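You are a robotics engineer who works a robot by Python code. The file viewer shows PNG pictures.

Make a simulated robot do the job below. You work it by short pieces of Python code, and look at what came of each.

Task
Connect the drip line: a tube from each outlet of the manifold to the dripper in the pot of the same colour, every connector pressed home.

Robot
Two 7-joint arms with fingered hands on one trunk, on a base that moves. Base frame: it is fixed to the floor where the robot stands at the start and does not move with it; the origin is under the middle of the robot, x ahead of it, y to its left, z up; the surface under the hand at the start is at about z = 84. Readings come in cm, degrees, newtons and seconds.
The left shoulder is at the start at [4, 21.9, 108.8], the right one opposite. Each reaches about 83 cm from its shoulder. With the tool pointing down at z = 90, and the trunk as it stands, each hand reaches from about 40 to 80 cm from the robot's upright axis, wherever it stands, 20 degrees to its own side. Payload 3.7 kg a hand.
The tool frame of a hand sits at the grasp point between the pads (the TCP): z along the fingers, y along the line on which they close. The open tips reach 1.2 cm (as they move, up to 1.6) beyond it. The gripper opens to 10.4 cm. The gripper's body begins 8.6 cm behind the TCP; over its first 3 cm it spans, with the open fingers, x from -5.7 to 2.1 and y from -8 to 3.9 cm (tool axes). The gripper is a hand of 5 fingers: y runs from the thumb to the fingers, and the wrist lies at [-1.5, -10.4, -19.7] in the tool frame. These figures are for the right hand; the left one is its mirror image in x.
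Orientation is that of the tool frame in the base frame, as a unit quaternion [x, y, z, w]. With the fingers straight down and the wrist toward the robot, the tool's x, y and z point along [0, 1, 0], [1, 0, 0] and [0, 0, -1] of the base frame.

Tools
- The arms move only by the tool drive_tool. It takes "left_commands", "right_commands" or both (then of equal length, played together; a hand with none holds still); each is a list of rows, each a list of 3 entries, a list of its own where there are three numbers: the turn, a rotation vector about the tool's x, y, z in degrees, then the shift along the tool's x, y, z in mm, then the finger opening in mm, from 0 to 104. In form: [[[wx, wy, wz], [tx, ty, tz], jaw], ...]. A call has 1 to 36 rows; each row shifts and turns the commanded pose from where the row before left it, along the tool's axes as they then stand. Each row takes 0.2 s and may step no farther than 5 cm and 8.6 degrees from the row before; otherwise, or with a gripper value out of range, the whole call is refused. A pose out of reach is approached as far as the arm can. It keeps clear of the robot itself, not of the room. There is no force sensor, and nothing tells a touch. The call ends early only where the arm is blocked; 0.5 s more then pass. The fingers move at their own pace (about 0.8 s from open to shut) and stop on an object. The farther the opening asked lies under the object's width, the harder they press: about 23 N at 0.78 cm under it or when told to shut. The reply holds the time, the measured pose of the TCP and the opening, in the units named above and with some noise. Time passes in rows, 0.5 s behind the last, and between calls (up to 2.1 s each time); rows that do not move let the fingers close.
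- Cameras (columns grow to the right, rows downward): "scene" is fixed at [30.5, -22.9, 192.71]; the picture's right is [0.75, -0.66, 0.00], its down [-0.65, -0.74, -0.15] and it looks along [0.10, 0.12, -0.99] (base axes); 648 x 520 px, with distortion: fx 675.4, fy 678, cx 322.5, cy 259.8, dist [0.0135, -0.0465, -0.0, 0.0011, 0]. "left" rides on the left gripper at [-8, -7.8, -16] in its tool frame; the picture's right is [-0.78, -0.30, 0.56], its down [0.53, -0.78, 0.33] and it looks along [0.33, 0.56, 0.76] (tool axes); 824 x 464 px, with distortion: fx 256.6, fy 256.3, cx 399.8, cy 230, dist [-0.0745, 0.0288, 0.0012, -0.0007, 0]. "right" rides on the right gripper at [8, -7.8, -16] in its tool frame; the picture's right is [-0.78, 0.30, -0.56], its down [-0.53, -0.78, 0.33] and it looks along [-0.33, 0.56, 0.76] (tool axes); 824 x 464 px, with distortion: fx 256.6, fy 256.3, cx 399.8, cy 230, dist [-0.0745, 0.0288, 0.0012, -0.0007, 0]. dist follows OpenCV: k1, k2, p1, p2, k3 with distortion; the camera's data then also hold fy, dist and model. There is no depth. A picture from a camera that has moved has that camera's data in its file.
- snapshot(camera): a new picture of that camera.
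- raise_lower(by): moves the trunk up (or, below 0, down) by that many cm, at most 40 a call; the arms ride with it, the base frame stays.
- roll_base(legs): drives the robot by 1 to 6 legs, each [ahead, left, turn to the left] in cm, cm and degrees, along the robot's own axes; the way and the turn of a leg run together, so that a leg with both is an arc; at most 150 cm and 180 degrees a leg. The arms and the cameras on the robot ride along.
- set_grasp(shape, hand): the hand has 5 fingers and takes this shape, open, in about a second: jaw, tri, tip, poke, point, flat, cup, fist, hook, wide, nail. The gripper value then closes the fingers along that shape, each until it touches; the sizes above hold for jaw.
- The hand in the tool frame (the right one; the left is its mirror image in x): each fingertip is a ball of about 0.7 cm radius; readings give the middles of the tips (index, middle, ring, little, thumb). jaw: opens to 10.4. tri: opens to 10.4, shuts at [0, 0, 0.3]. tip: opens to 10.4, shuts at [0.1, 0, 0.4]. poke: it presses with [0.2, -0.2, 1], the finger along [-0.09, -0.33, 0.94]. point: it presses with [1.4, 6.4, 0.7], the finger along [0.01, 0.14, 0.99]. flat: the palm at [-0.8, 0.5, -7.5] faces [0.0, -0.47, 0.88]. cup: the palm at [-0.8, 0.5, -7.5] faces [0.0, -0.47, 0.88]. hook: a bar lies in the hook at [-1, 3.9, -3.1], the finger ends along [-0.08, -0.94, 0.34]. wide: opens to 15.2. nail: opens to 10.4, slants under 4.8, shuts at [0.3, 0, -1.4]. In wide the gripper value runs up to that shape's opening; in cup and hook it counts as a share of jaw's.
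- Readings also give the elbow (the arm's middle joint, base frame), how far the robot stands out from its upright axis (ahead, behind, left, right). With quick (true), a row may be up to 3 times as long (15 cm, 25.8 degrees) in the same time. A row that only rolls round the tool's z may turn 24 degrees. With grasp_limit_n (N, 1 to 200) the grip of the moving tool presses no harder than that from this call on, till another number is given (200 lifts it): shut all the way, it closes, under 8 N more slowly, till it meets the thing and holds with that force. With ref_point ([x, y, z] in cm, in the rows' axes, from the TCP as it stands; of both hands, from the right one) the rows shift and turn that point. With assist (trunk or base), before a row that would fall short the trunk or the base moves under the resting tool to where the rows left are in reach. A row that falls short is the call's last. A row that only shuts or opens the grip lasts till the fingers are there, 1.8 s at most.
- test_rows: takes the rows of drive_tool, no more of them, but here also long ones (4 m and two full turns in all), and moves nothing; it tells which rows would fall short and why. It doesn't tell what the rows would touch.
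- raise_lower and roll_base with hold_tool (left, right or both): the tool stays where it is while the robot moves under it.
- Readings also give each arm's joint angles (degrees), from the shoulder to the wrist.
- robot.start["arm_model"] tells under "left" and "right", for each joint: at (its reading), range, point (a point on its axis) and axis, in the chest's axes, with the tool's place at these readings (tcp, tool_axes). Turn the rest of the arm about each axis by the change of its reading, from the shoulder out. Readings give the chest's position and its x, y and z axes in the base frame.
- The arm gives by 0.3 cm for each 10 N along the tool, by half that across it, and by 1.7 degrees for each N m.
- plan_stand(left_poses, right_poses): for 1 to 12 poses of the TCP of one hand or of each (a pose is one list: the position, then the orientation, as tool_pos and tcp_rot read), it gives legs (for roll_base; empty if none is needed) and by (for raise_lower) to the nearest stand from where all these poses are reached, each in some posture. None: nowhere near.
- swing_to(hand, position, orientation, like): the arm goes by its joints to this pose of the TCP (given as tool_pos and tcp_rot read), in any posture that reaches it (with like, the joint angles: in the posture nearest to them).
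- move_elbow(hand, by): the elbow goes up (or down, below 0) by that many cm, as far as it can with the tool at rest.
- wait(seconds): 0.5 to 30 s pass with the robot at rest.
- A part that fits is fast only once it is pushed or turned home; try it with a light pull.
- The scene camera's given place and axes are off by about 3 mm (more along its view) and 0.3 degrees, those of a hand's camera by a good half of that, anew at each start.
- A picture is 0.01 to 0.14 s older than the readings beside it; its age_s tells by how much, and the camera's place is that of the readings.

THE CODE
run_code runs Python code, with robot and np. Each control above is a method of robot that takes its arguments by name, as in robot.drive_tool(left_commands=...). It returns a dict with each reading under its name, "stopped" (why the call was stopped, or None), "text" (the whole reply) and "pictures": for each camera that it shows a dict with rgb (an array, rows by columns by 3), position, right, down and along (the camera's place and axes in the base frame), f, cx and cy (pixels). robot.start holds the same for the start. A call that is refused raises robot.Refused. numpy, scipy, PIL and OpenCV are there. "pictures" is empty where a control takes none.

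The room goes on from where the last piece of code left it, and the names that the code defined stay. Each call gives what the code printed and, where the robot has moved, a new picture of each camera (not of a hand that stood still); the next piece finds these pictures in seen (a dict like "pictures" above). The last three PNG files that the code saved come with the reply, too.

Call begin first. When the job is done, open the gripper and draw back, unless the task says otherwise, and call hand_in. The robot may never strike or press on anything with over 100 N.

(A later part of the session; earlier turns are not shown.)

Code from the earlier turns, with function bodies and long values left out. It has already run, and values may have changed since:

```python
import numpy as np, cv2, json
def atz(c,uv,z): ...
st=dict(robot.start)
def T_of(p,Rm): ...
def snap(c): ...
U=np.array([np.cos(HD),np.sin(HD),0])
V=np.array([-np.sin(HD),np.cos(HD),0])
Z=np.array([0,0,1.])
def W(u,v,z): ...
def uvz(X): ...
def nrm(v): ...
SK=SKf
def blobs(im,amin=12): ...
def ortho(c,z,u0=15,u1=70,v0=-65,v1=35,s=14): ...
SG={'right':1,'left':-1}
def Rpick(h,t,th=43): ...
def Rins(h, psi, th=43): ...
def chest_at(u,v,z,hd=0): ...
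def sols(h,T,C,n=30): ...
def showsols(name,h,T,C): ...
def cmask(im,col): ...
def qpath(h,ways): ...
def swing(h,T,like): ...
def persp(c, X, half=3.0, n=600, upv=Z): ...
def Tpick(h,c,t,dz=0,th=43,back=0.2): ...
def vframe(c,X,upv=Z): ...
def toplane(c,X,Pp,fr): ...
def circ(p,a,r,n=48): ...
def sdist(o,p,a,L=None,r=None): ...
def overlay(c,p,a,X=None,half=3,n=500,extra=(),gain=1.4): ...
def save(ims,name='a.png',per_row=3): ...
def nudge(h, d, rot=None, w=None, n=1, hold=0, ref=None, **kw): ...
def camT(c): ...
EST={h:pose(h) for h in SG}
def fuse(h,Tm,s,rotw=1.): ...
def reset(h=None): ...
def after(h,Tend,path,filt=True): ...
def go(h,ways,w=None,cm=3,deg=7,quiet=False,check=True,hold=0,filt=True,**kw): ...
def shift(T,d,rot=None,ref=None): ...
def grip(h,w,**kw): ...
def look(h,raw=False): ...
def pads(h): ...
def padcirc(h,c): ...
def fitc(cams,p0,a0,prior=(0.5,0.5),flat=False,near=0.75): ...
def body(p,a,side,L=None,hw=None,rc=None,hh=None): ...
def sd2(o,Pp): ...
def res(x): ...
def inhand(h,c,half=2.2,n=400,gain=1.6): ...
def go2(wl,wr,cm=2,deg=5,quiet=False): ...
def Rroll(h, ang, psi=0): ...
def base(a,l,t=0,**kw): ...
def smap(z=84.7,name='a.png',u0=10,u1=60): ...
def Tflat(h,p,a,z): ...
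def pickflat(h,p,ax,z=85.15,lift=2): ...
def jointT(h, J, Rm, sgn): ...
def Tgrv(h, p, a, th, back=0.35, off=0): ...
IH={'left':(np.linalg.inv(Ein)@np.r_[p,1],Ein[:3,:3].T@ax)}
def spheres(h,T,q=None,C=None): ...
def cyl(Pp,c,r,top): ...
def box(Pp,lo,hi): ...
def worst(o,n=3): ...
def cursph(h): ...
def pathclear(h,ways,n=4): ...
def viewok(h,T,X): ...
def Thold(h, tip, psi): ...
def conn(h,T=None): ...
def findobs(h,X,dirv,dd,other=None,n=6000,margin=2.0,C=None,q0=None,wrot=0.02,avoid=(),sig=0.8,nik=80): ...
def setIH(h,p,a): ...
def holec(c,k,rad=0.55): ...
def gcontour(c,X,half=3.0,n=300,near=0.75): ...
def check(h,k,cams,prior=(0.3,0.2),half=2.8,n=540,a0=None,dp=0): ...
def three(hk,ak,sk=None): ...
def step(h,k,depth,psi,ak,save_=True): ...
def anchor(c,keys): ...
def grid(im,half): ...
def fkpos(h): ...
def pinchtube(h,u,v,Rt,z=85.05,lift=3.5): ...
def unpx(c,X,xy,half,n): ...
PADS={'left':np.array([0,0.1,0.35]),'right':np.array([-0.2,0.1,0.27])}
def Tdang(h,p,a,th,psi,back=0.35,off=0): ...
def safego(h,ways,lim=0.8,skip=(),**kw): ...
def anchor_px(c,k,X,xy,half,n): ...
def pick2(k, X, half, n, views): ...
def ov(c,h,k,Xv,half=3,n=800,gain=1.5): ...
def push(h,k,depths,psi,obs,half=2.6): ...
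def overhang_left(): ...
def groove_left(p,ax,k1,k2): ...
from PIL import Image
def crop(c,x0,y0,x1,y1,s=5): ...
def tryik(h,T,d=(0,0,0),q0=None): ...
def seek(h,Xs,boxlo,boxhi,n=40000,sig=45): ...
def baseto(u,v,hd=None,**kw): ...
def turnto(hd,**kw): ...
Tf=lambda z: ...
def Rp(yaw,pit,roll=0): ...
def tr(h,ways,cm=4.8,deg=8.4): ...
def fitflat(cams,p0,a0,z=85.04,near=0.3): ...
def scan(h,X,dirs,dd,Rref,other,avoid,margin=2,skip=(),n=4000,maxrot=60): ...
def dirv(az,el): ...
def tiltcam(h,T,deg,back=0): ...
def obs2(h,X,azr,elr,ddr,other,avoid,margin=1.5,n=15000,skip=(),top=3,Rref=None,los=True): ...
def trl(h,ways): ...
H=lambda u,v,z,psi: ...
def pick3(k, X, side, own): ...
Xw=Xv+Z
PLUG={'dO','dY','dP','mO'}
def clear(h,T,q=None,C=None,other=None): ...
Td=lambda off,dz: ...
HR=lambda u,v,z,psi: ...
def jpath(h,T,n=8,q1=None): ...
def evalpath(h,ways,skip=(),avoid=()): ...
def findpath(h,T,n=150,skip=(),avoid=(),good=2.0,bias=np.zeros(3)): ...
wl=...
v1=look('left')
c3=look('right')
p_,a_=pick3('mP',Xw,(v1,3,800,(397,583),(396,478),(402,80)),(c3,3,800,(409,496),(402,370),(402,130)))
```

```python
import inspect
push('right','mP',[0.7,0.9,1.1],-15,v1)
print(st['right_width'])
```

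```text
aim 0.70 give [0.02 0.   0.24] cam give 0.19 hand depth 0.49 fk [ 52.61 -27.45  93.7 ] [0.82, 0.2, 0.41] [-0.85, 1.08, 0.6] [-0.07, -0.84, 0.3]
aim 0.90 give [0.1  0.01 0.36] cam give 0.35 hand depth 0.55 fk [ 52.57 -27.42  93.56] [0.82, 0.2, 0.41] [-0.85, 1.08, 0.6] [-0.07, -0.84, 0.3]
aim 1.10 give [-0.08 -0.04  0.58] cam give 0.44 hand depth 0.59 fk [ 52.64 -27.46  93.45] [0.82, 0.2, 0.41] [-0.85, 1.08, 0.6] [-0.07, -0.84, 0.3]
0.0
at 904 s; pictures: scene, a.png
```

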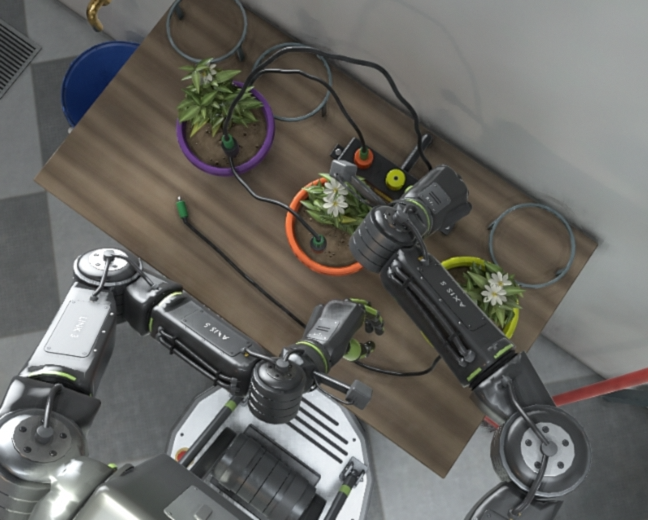

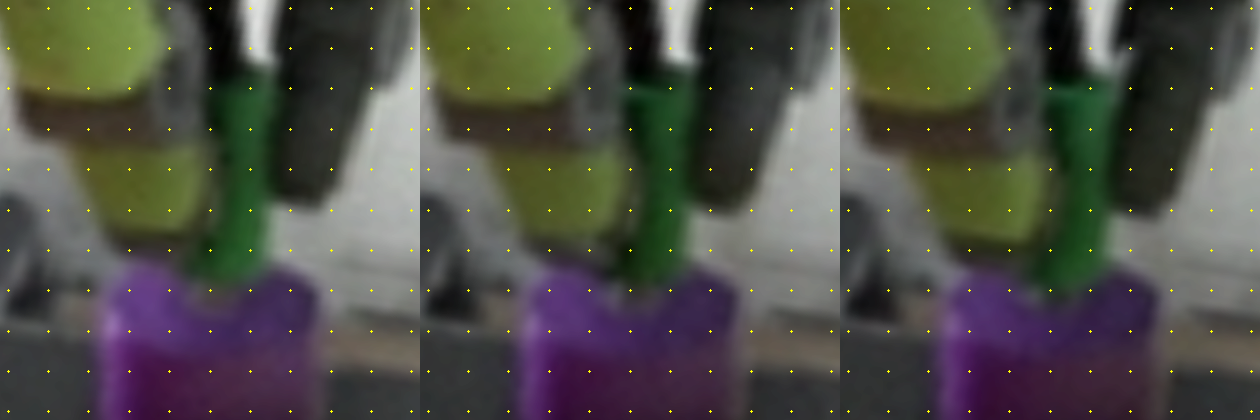

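```python
grip('right',0,grasp_limit_n=17)
push('right','mP',[1.3,1.6,1.9],-15,v1)
print(st['right_width'])
```

```text
right width 0.0 tips [0.87, -0.2, 0.17] [-0.02, -0.73, 0.25]
aim 1.30 give [-0.22 -0.02  0.44] cam give 0.49 hand depth 0.84 fk [ 52.64 -27.33  93.29] [0.83, -0.21, 0.26] [-1.1, 1.06, 0.61] [-0.02, -0.73, 0.25]
aim 1.60 give [-0.13  0.02  0.39] cam give 0.41 hand depth 1.20 fk [ 52.6  -27.32  92.82] [0.83, -0.21, 0.26] [-1.1, 1.06, 0.61] [0.13, -0.61, 0.18]
aim 1.90 give [-0.14  0.02  0.65] cam give 0.63 hand depth 1.26 fk [ 52.59 -27.29  92.81] [0.83, -0.21, 0.26] [-1.1, 1.06, 0.61] [0.13, -0.61, 0.18]
0.0
at 907 s; pictures: scene, right, a.png
```

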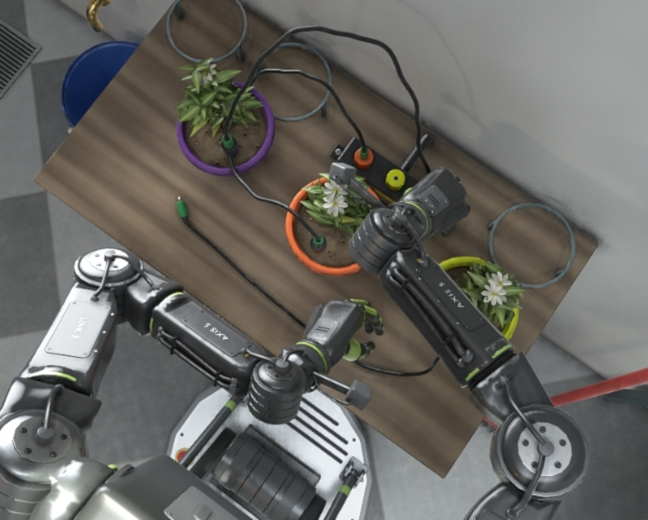

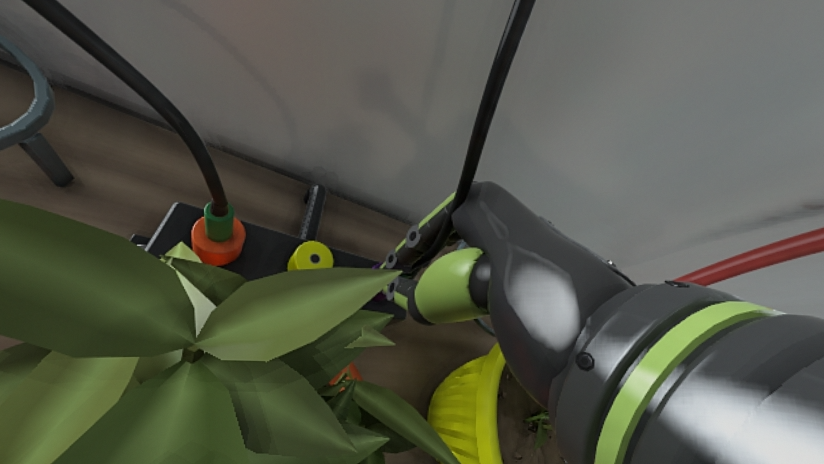

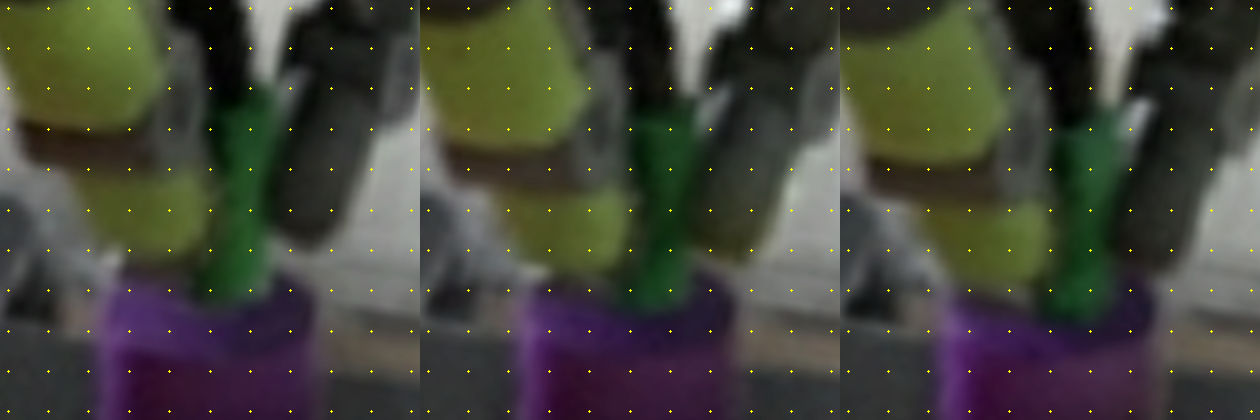

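```python
push('right','mP',[1.3,1.0,0.85,1.3],-15,v1)
print(st['right_width'])
```

```text
aim 1.30 give [-0.15  0.02  0.07] cam give 0.07 hand depth 1.23 fk [ 52.52 -27.45  92.88] [0.83, -0.21, 0.26] [-1.1, 1.06, 0.61] [0.13, -0.61, 0.18]
aim 1.00 give [-0.2  -0.17 -0.3 ] cam give -0.17 hand depth 1.24 fk [ 52.59 -27.61  92.88] [0.83, -0.21, 0.26] [-0.87, 1.12, 0.6] [0.13, -0.61, 0.18]
aim 0.85 give [-0.04 -0.18 -0.4 ] cam give -0.20 hand depth 1.15 fk [ 52.54 -27.6   93.07] [0.49, -0.69, -0.06] [-0.47, 1.49, 0.66] [-0.54, -0.62, 0.23]
aim 1.30 give [-0.01 -0.16  0.03] cam give 0.08 hand depth 1.25 fk [ 52.52 -27.49  92.82] [0.51, -0.73, -0.12] [-0.62, 1.45, 0.68] [-0.54, -0.62, 0.23]
0.0
at 911 s; pictures: scene, a.png
```

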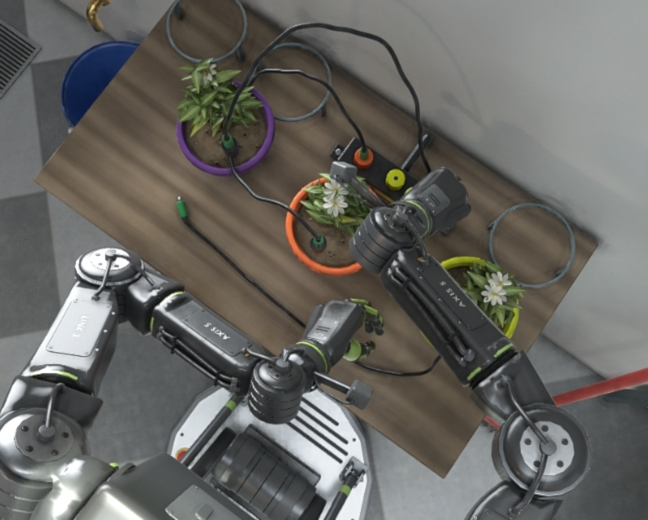

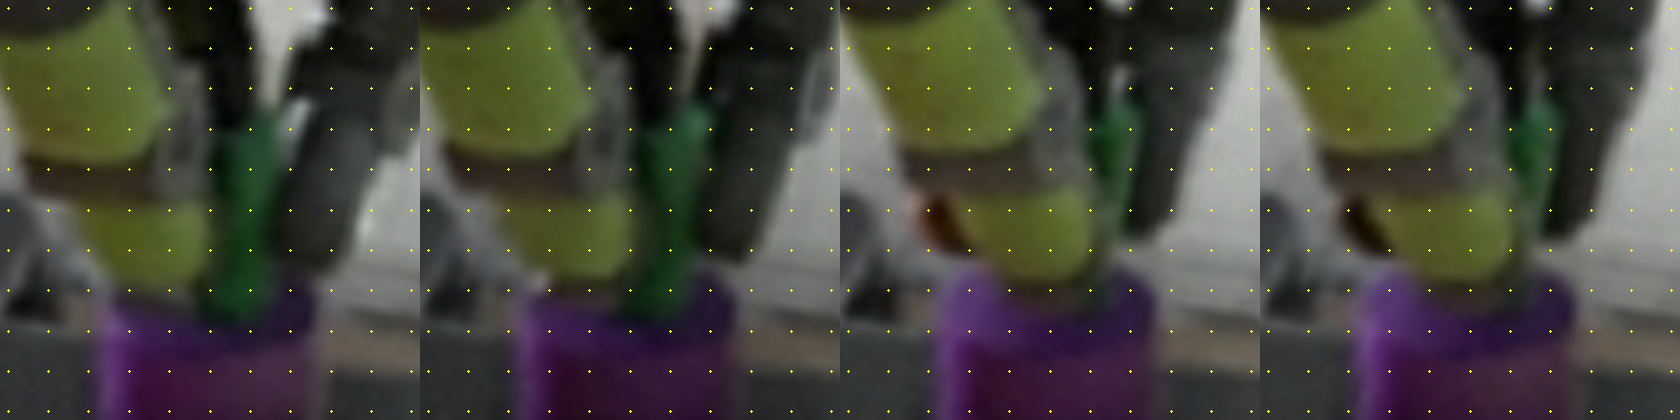

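```python
grip('right',26,grasp_limit_n=200)
c1=snap('left');c2=look('right')
PLUG.add('mP')
save([grid(overlay(dict(v1,rgb=c1['rgb']),None,None,X=SK['mP']+1.2*Z,half=2.6,n=600,gain=1.7),2.6), overlay(c2,None,None,X=SK['mP']+1.2*Z,half=4,n=600,gain=1.7)],per_row=2)
print(st['right_fingertips'])
```

```text
right width 2.66 tips [0.84, 2.11, 0.48] [-0.04, -2.14, 0.32]
[[0.84, 2.11, 0.48], [-0.92, 1.98, 0.43], [-2.55, -0.73, -5.48], [-3.67, -0.79, -6.17], [-0.04, -2.14, 0.32]]
at 913 s; pictures: scene, right, a.png
```

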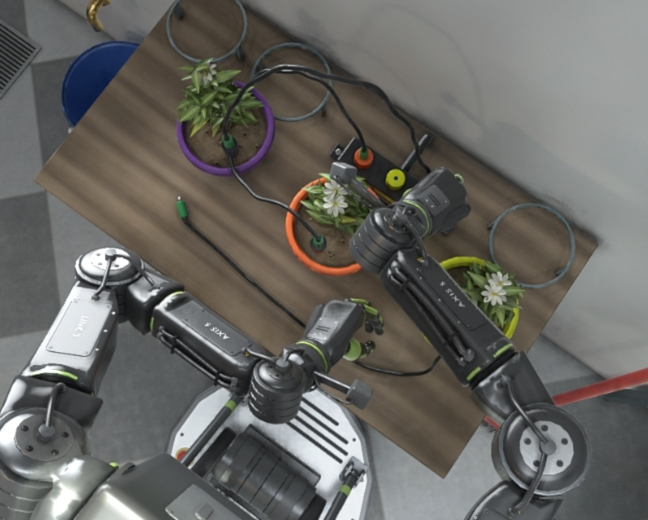

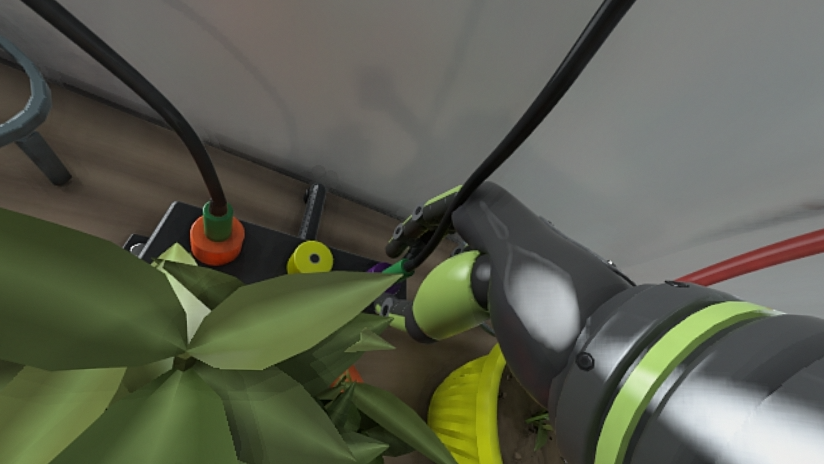

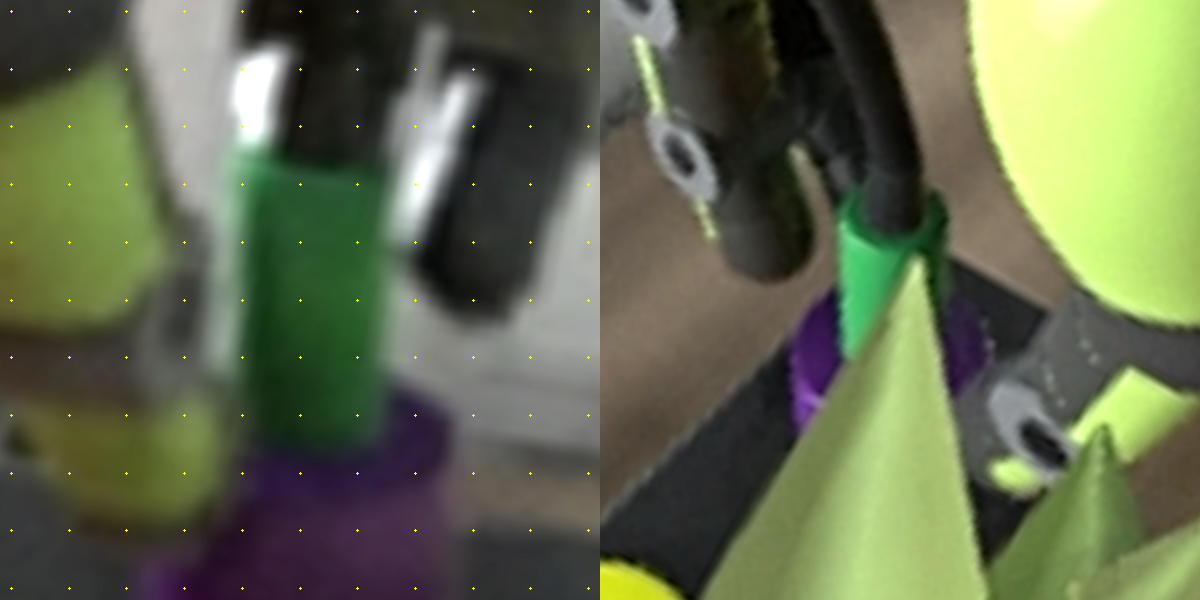

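```python
print(PADS,SG)
uv=unpx(c2,SK['mP']+1.2*Z,(893-600,208),4,600)
P=atz(c2,uv,SK['mP'][2]+2.56);print(uvz(P),uvz(SK['mP']))
Ti=np.linalg.inv(EST['right'])
print((Ti@np.r_[P-1.28*Z,1])[:3],Ti[:3,:3]@-Z, (Ti@np.r_[SK['mP']+1.28*Z,1])[:3])
```

```text
{'left': array([0.  , 0.1 , 0.35]), 'right': array([-0.13,  0.1 ,  0.27])} {'right': 1, 'left': -1}
[ 53.407 -27.888  93.755] [ 53.089 -27.615  91.195]
[-0.312  0.722  0.247] [-0.034 -0.113  0.993] [-0.13   0.346  0.21 ]
at 913 s; pictures: none, as the robot has not moved
```

```python
IH['right']=(np.array([-0.02,0.2,0.6]),nrm(np.array([-0.09,-0.10,0.99])))
T=Thold('right',SK['mP']-1.0*Z,-15);print(uvz(T[:3,3]),uvz(EST['right'][:3,3]))
go('right',T,cm=0.3,deg=2,filt=False,quiet=True,check=False)
grip('right',16);grip('right',0,grasp_limit_n=10);print(st['right_fingertips'])
c1=snap('left');c2=look('right')
save([grid(overlay(dict(v1,rgb=c1['rgb']),None,None,X=SK['mP']+1.2*Z,half=2.6,n=600,gain=1.7),2.6), overlay(c2,None,None,X=SK['mP']+1.2*Z,half=4,n=600,gain=1.7)],per_row=2)
```

```text
[ 52.83  -27.581  93.051] [ 52.765 -27.401  92.649]
right width 1.46 tips [0.87, 1.53, 0.39] [-0.08, -1.62, 0.32]
right width 0.7 tips [0.84, 1.12, 0.37] [0.04, -1.04, 0.34]
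[[0.84, 1.12, 0.37], [-0.92, 1.17, 0.43], [-2.43, -0.7, -5.79], [-3.59, -0.79, -6.35], [0.04, -1.04, 0.34]]
at 916 s; pictures: scene, right, a.png
```

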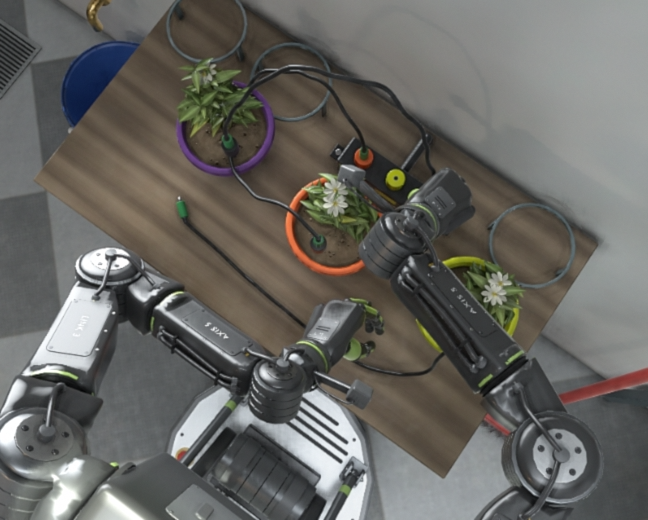

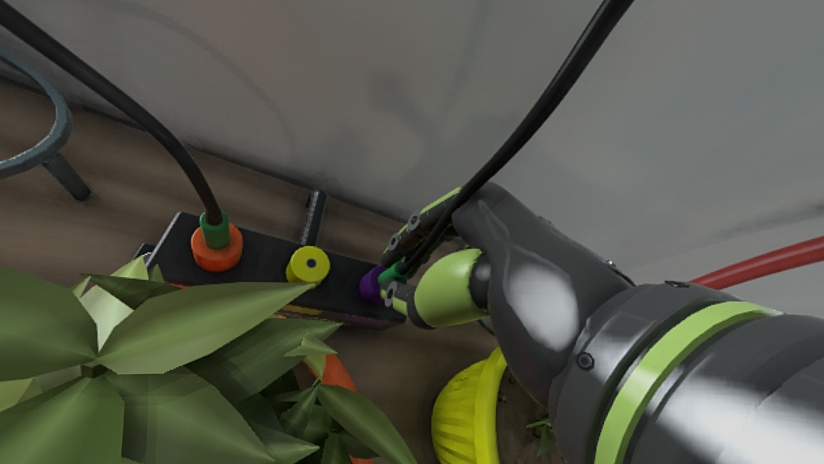

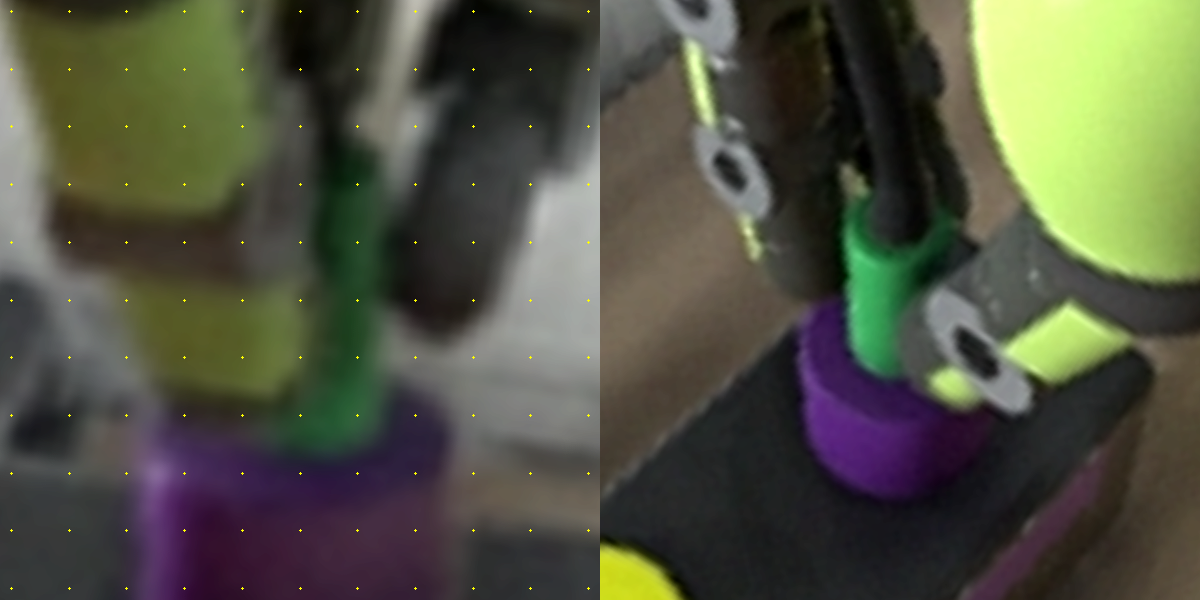

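```python
grip('right',0,grasp_limit_n=17)
push('right','mP',[1.4,1.75,0.75,1.6,1.05],-15,v1)
grip('right',26,grasp_limit_n=200)
c1=snap('left');c2=look('right')
im=cv2.imread('a.png')
save([grid(overlay(dict(v1,rgb=c1['rgb']),None,None,X=SK['mP']+1.2*Z,half=2.6,n=600,gain=1.7),2.6), overlay(c2,None,None,X=SK['mP']+1.2*Z,half=4,n=600,gain=1.7),c1['rgb']],per_row=2)
```

```text
right width 0.64 tips [0.84, 1.12, 0.37] [-0.04, -0.91, 0.28]
aim 1.40 give [-0.16  0.02  0.22] cam give 0.14 hand depth 1.22 fk [ 52.75 -27.54  93.  ] [0.84, 1.12, 0.37] [-1.02, 0.99, 0.32] [-0.04, -0.91, 0.28]
aim 1.75 give [-0.14  0.01  0.52] cam give 0.56 hand depth 1.21 fk [ 52.77 -27.54  92.98] [0.86, 1.04, 0.38] [-1.02, 0.99, 0.32] [-0.01, -0.89, 0.19]
aim 0.75 give [ 0.03 -0.   -0.4 ] cam give -0.42 hand depth 1.16 fk [ 52.67 -27.6   93.21] [0.86, 1.04, 0.38] [-0.92, 0.99, 0.41] [-0.01, -0.84, 0.29]
aim 1.60 give [ 0.04 -0.04  0.41] cam give 0.34 hand depth 1.22 fk [ 52.59 -27.66  92.8 ] [0.86, 1.04, 0.38] [-0.99, 1.04, 0.34] [0.0, -0.83, 0.2]
aim 1.05 give [-0.16 -0.05 -0.05] cam give -0.10 hand depth 1.12 fk [ 52.63 -27.59  93.11] [0.97, 1.02, 0.44] [-0.85, 1.03, 0.28] [0.0, -0.83, 0.2]
right width 2.93 tips [0.89, 2.01, 0.35] [-0.01, -2.06, 0.32]
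Traceback (most recent call last):
  File "code207", line 6, in <module>
    save([grid(overlay(dict(v1,rgb=c1['rgb']),None,None,X=SK['mP']+1.2*Z,half=2.6,n=600,gain=1.7),2.6), overlay(c2,None,None,X=SK['mP']+1.2*Z,half=4,n=600,gain=1.7),c1['rgb']],per_row=2)
    ~~~~^^^^^^^^^^^^^^^^^^^^^^^^^^^^^^^^^^^^^^^^^^^^^^^^^^^^^^^^^^^^^^^^^^^^^^^^^^^^^^^^^^^^^^^^^^^^^^^^^^^^^^^^^^^^^^^^^^^^^^^^^^^^^^^^^^^^^^^^^^^^^^^^^^^^^^^^^^^^^^^^^^^^^^^^^^^^^^^^^^
  File "code19", line 57, in save
    Image.fromarray(np.vstack([np.hstack(ims[i:i+per_row]) for i in range(0,len(ims),per_row)])).save(name)
                               ~~~~~~~~~^^^^^^^^^^^^^^^^^^
ValueError: all the input array dimensions except for the concatenation axis must match exactly, but along dimension 0, the array at index 0 has size 464 and the array at index 1 has size 600
at 925 s; pictures: scene, right, a.png
```

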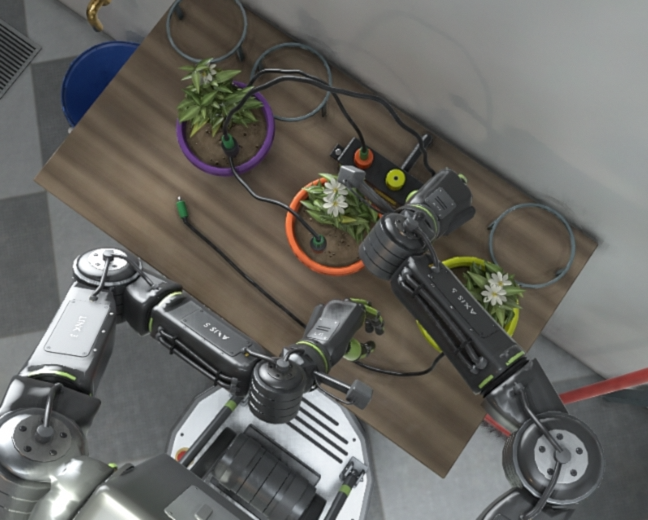

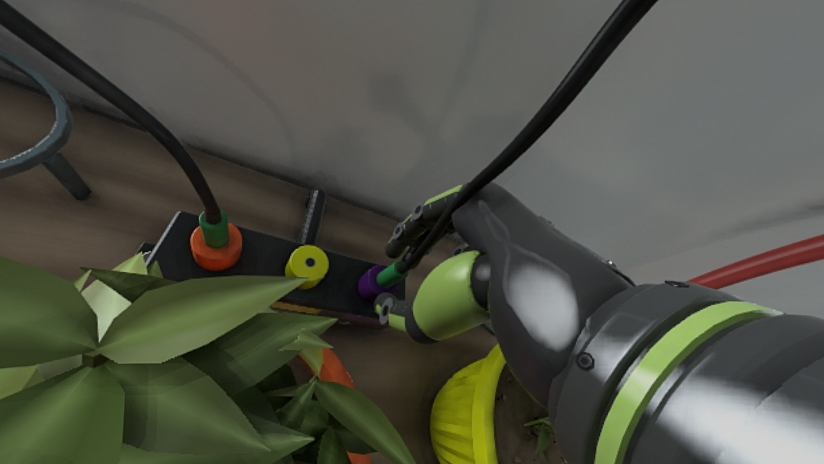

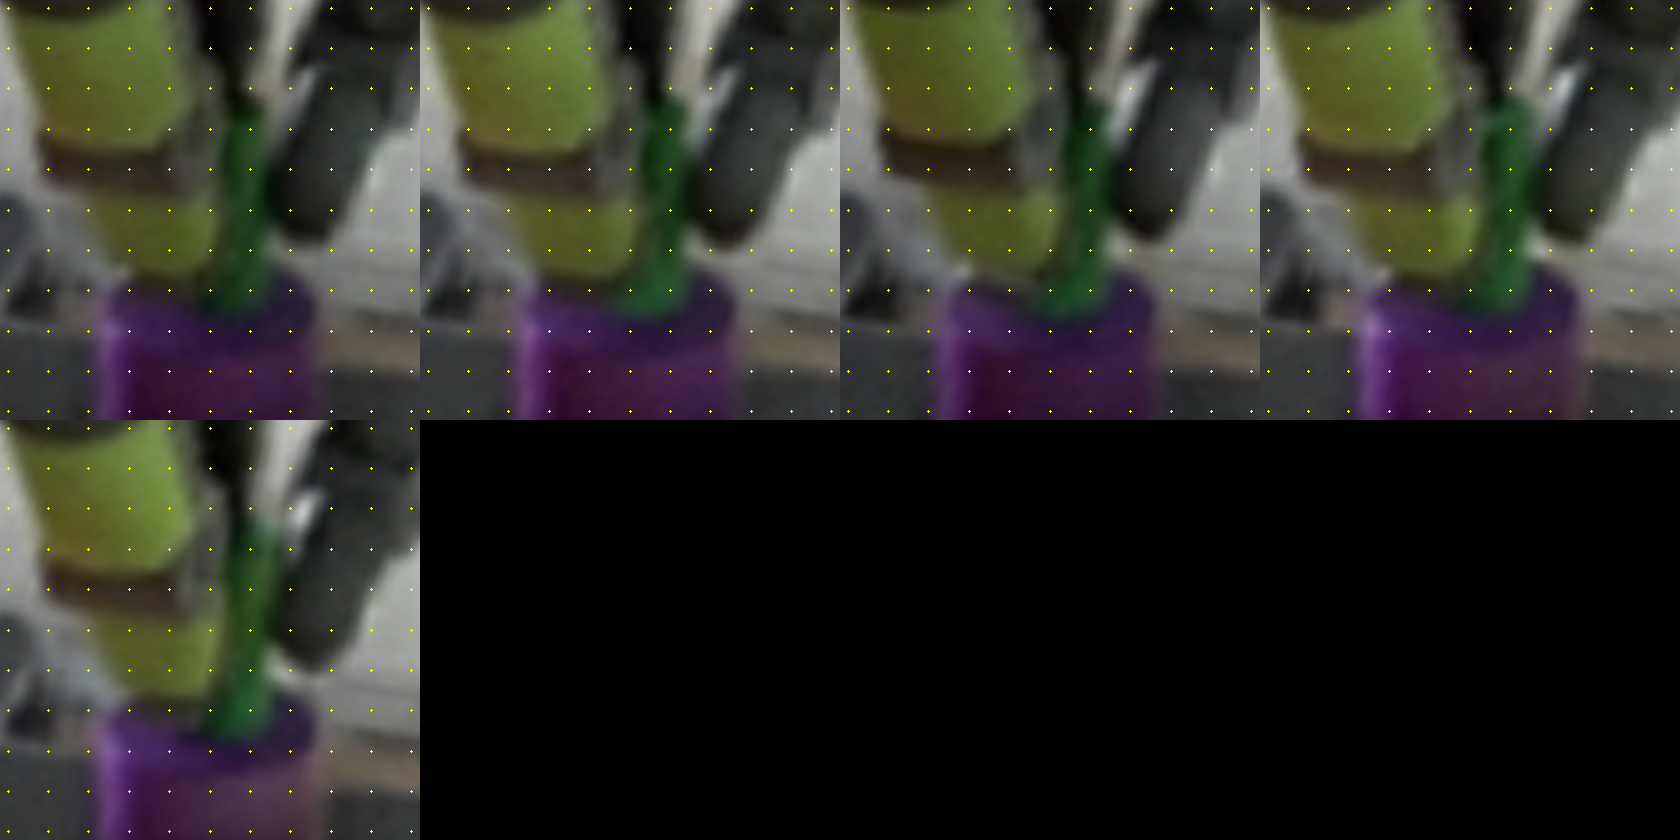

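```python
T0=EST['right'].copy()
print(uvz(T0[:3,0]),uvz(T0[:3,1]),uvz(T0[:3,2]))
T1=shift(T0,-2.0*T0[:3,0]+0.8*Z);T2=shift(T0,-4.5*T0[:3,0]+2.5*Z)
print(clear('right',T1) if True else None, clear('right',T2))
```

```text
[0.249 0.964 0.09 ] [ 0.961 -0.258  0.1  ] [ 0.12   0.062 -0.991]
{'table': 8.02349177615849, 'wall': 9.107629034936103, 'mani': 2.97349177615848, 'potO': 4.414137299680668, 'plO': 2.571977384868899, 'potY': 4.15858981646542, 'plY': 1.8262303124196735, 'potP': 19.64999718817208, 'plP': 16.51357492900022, 'mO': 11.34000646808746, 'mY': 5.567703435233832, 'mP': 1.4686563554379408, 'dO': 10.728179835657187, 'dP': 20.75957050715051, 'dY': 10.04865198889801, 'rings': 7.743293596922634, 'broom': 37.43254355148124, 'bench2': 47.89377672924026, 'plugdY': 8.62766785916861, 'plugdP': 18.249248582484437, 'plugmO': 10.952263804450544, 'plugmP': 0.0861302747849566, 'plugdO': 7.617324647527609} {'table': 9.498289002372783, 'wall': 9.730136949878514, 'mani': 4.473547893777474, 'potO': 6.578325083922463, 'plO': 4.046774611083191, 'potY': 3.8628831474029, 'plY': -0.6589551089745318, 'potP': 22.415655101184385, 'plP': 19.248992974591854, 'mO': 13.987550325061447, 'mY': 8.308875564110505, 'mP': 3.5943938527052763, 'dO': 12.143515194384374, 'dP': 23.4990584705861, 'dY': 9.178690202727713, 'rings': 6.8344178719576725, 'broom': 35.226029277642276, 'bench2': 45.48301593511047, 'plugdY': 7.049169865849139, 'plugdP': 20.82010521130575, 'plugmO': 13.472874456603707, 'plugmP': 2.213969887051917, 'plugdO': 8.913060116405294}
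at 925 s; pictures: none, as the robot has not moved
```

```python
T1=shift(T0,-2.0*T0[:3,0]+0.8*Z);T2=shift(T0,-4.0*T0[:3,0]+2.5*Z+0.5*U)
go('right',[T1,T2],w=30,cm=0.8)
c1=snap('left');c2=look('right')
save([grid(overlay(dict(v1,rgb=c1['rgb']),None,None,X=SK['mP']+1.2*Z,half=2.6,n=500,gain=1.7),2.6),grid(overlay(dict(v1,rgb=c1['rgb']),None,None,X=SK['mO']+1.2*Z,half=2.6,n=500,gain=1.7),2.6), overlay(c2,None,None,X=SK['mP']+1.2*Z,half=2.6,n=500,gain=1.7)],per_row=3)
Image.fromarray(c1['rgb']).save('b.png')
```

```text
meas-aim [-0.243 -0.115 -0.231] right uvz [ 52.091 -31.554  94.91 ] w 3.21 q [85.6, 10.4, -99.6, 83.4, 42.9, -77.0, 99.8] elb [ 29.032 -58.528 119.17 ]
at 928 s; pictures: scene, right, a.png, b.png
```

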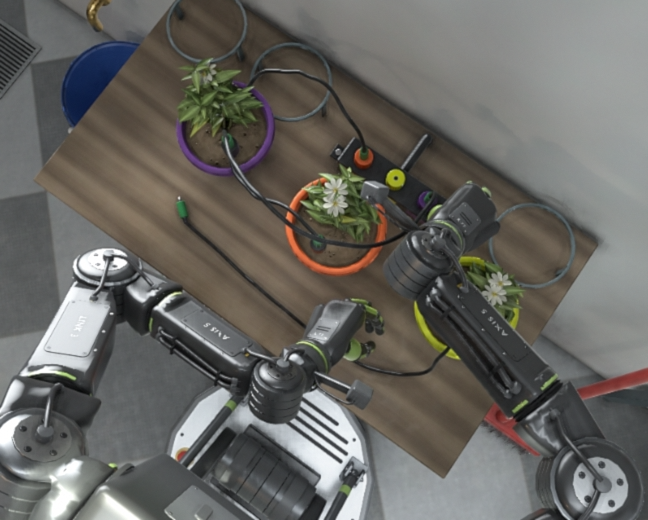

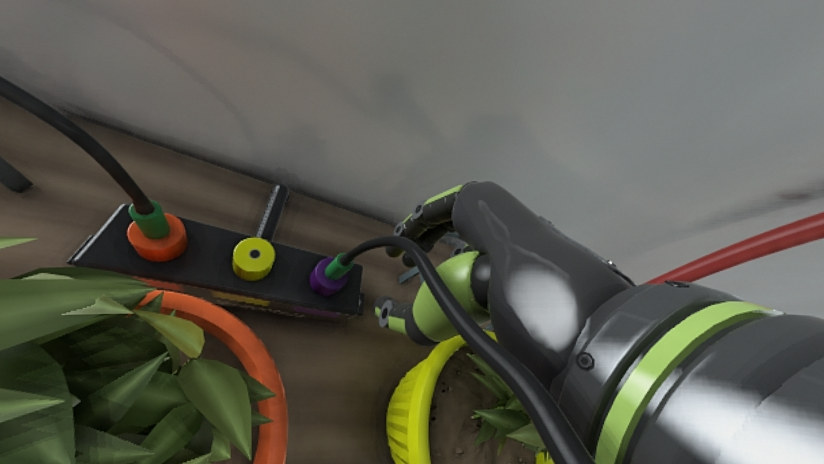

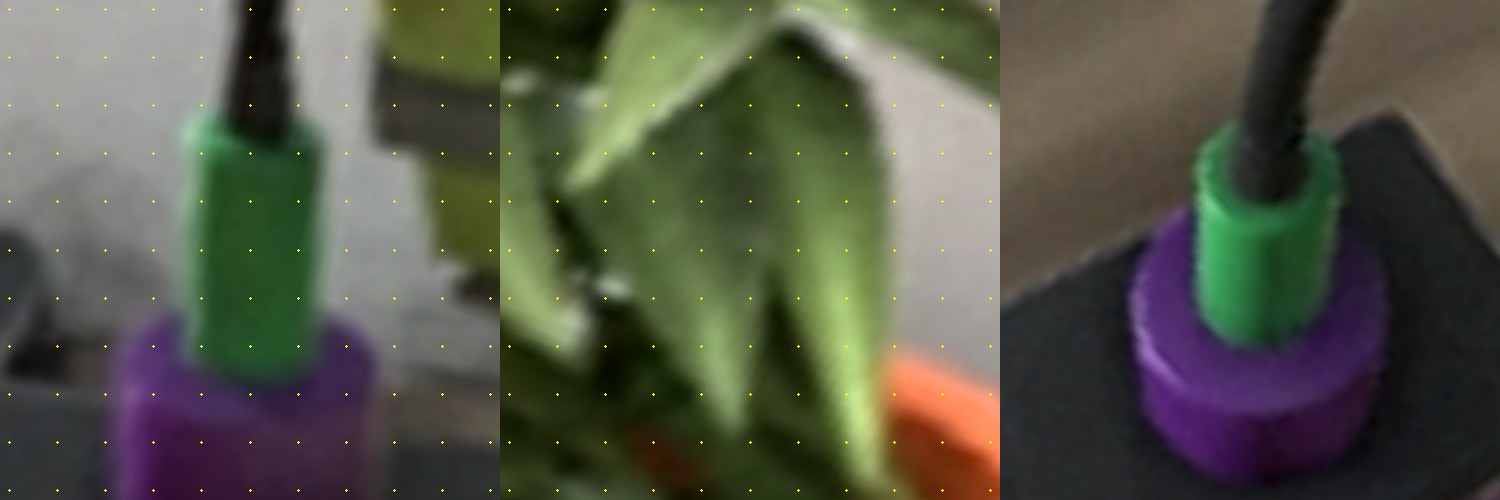

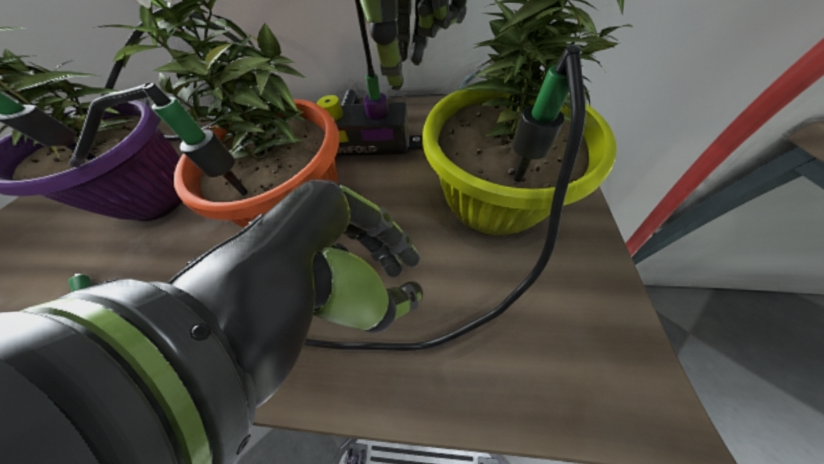

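```python
cs=look('scene')
im=cs['rgb'][110:330,200:520];Image.fromarray(cv2.resize(im,None,fx=4,fy=4,interpolation=cv2.INTER_CUBIC)).save('a.png')
print(uvz(c2['position']))
```

```text
[ 44.741 -22.766 110.994]
at 928 s; pictures: a.png
```

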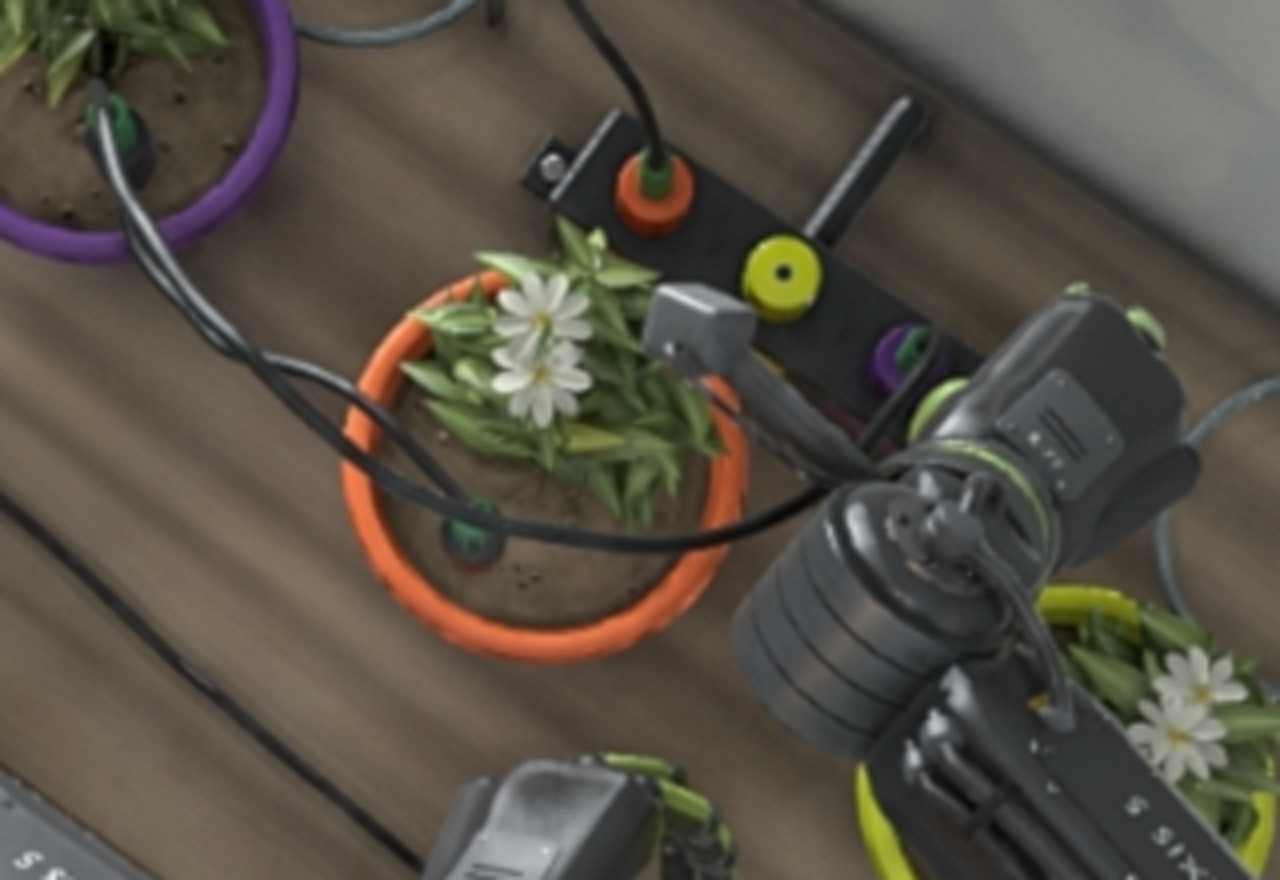

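```python
T0=EST['right'].copy()
T3=shift(T0,5*Z-1.0*V);T4=shift(T0,14*Z-3*V)
safego('right',[T3],skip=('plO','plY','plP'),cm=1.2)
a=look('right');s1=look('scene')
safego('right',[T4],skip=('plO','plY','plP'),cm=1.5)
Image.fromarray(a['rgb']).save('a.png')
```

```text
True [('plugmP', 2.2), ('potY', 5.0), ('mP', 5.0), ('mani', 6.1)] [ 90.  13. -97.  87.  47. -80.  97.]
meas-aim [-0.002 -0.054 -0.153] right uvz [ 52.19  -32.504  99.91 ] w 3.21 q [91.5, 12.8, -97.8, 86.7, 48.4, -79.5, 97.4] elb [ 29.185 -60.19  122.17 ]
True [('plugmP', 3.9), ('potY', 7.4), ('wall', 9.2), ('mP', 10.1)] [100.  17. -92.  89.  57. -84.  91.]
meas-aim [ 0.002 -0.164  0.087] right uvz [ 52.194 -34.614 109.15 ] w 3.21 q [99.9, 16.4, -91.9, 88.5, 57.0, -84.7, 90.4] elb [ 28.445 -61.719 126.59 ]
at 931 s; pictures: scene, right, a.png
```

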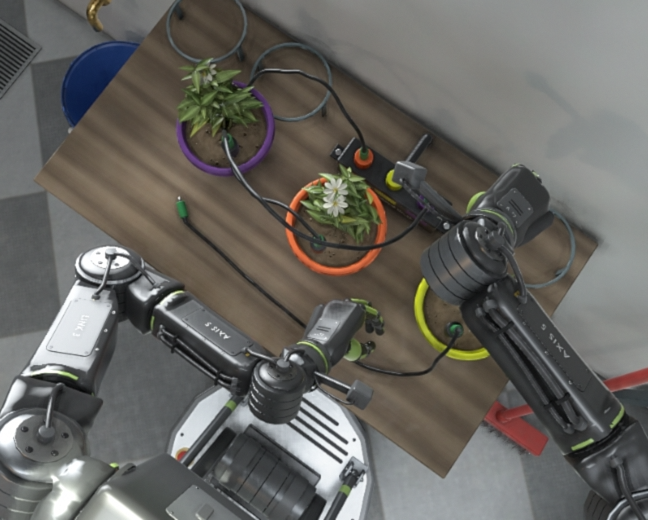

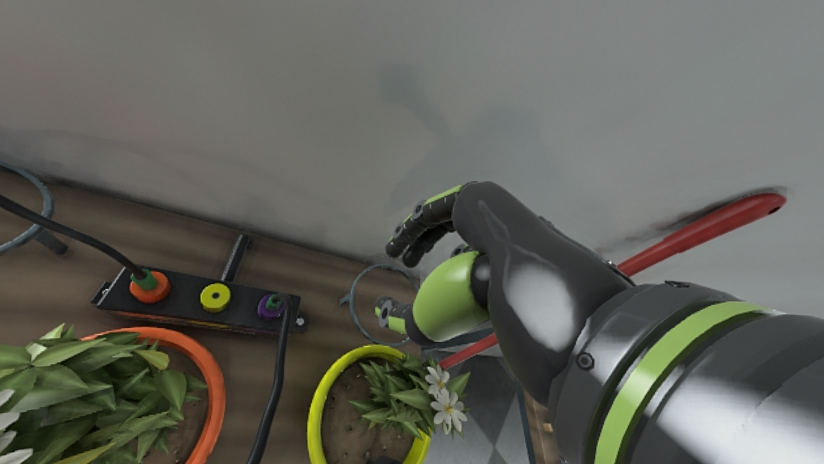

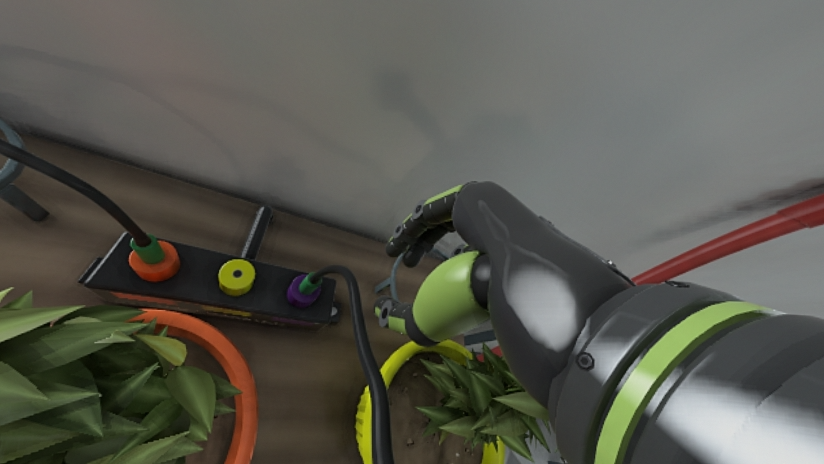

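```python
import linecache
T0=EST['right'].copy()
Ta=shift(T0,W(-8,-3,6));Tb=T_of(W(36,-42,113),Rroll('right',35,10))
print(trl('right',[Ta,Tb]),pathclear('right',[Ta,Tb]))
safego('right',[Ta],skip=('plO','plY','plP'));ra=look('right')
safego('right',[Tb],skip=('plO','plY','plP'));rb=look('right');s_=look('scene')
print(uvz(ra['position']),uvz(rb['position']))
Image.fromarray(cv2.resize(ra['rgb'],None,fx=1.5,fy=1.5,interpolation=cv2.INTER_CUBIC)).save('a.png')
```

```text
(3, 'every row is in reach') (True, [('plY', 4.4), ('plugdY', 8.9), ('arm', 10.3), ('wall', 10.6)], array([ 89.,  61., -74., 127.,  81., -56.,  73.]))
True [('wall', 10.6), ('plugmP', 11.5), ('plugdY', 12.2), ('potY', 14.2)] [107.  25. -87. 107.  65. -95.  96.]
meas-aim [-0.041 -0.026 -0.104] right uvz [ 44.152 -37.534 114.99 ] w 3.21 q [106.7, 24.7, -86.4, 107.2, 64.4, -95.8, 96.1] elb [ 26.147 -66.41  130.43 ]
True [('plugdY', 8.9), ('arm', 10.3), ('dY', 12.9), ('bench2', 14.0)] [ 89.  62. -74. 128.  81. -56.  73.]
meas-aim [-0.099  0.001 -0.09 ] right uvz [ 35.901 -41.999 112.91 ] w 3.21 q [88.4, 61.4, -74.1, 128.0, 79.6, -56.1, 73.3] elb [ 15.024 -81.683 122.18 ]
[ 36.733 -28.808 131.019] [ 28.545 -45.995 130.696]
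at 935 s; pictures: scene, right, a.png
```

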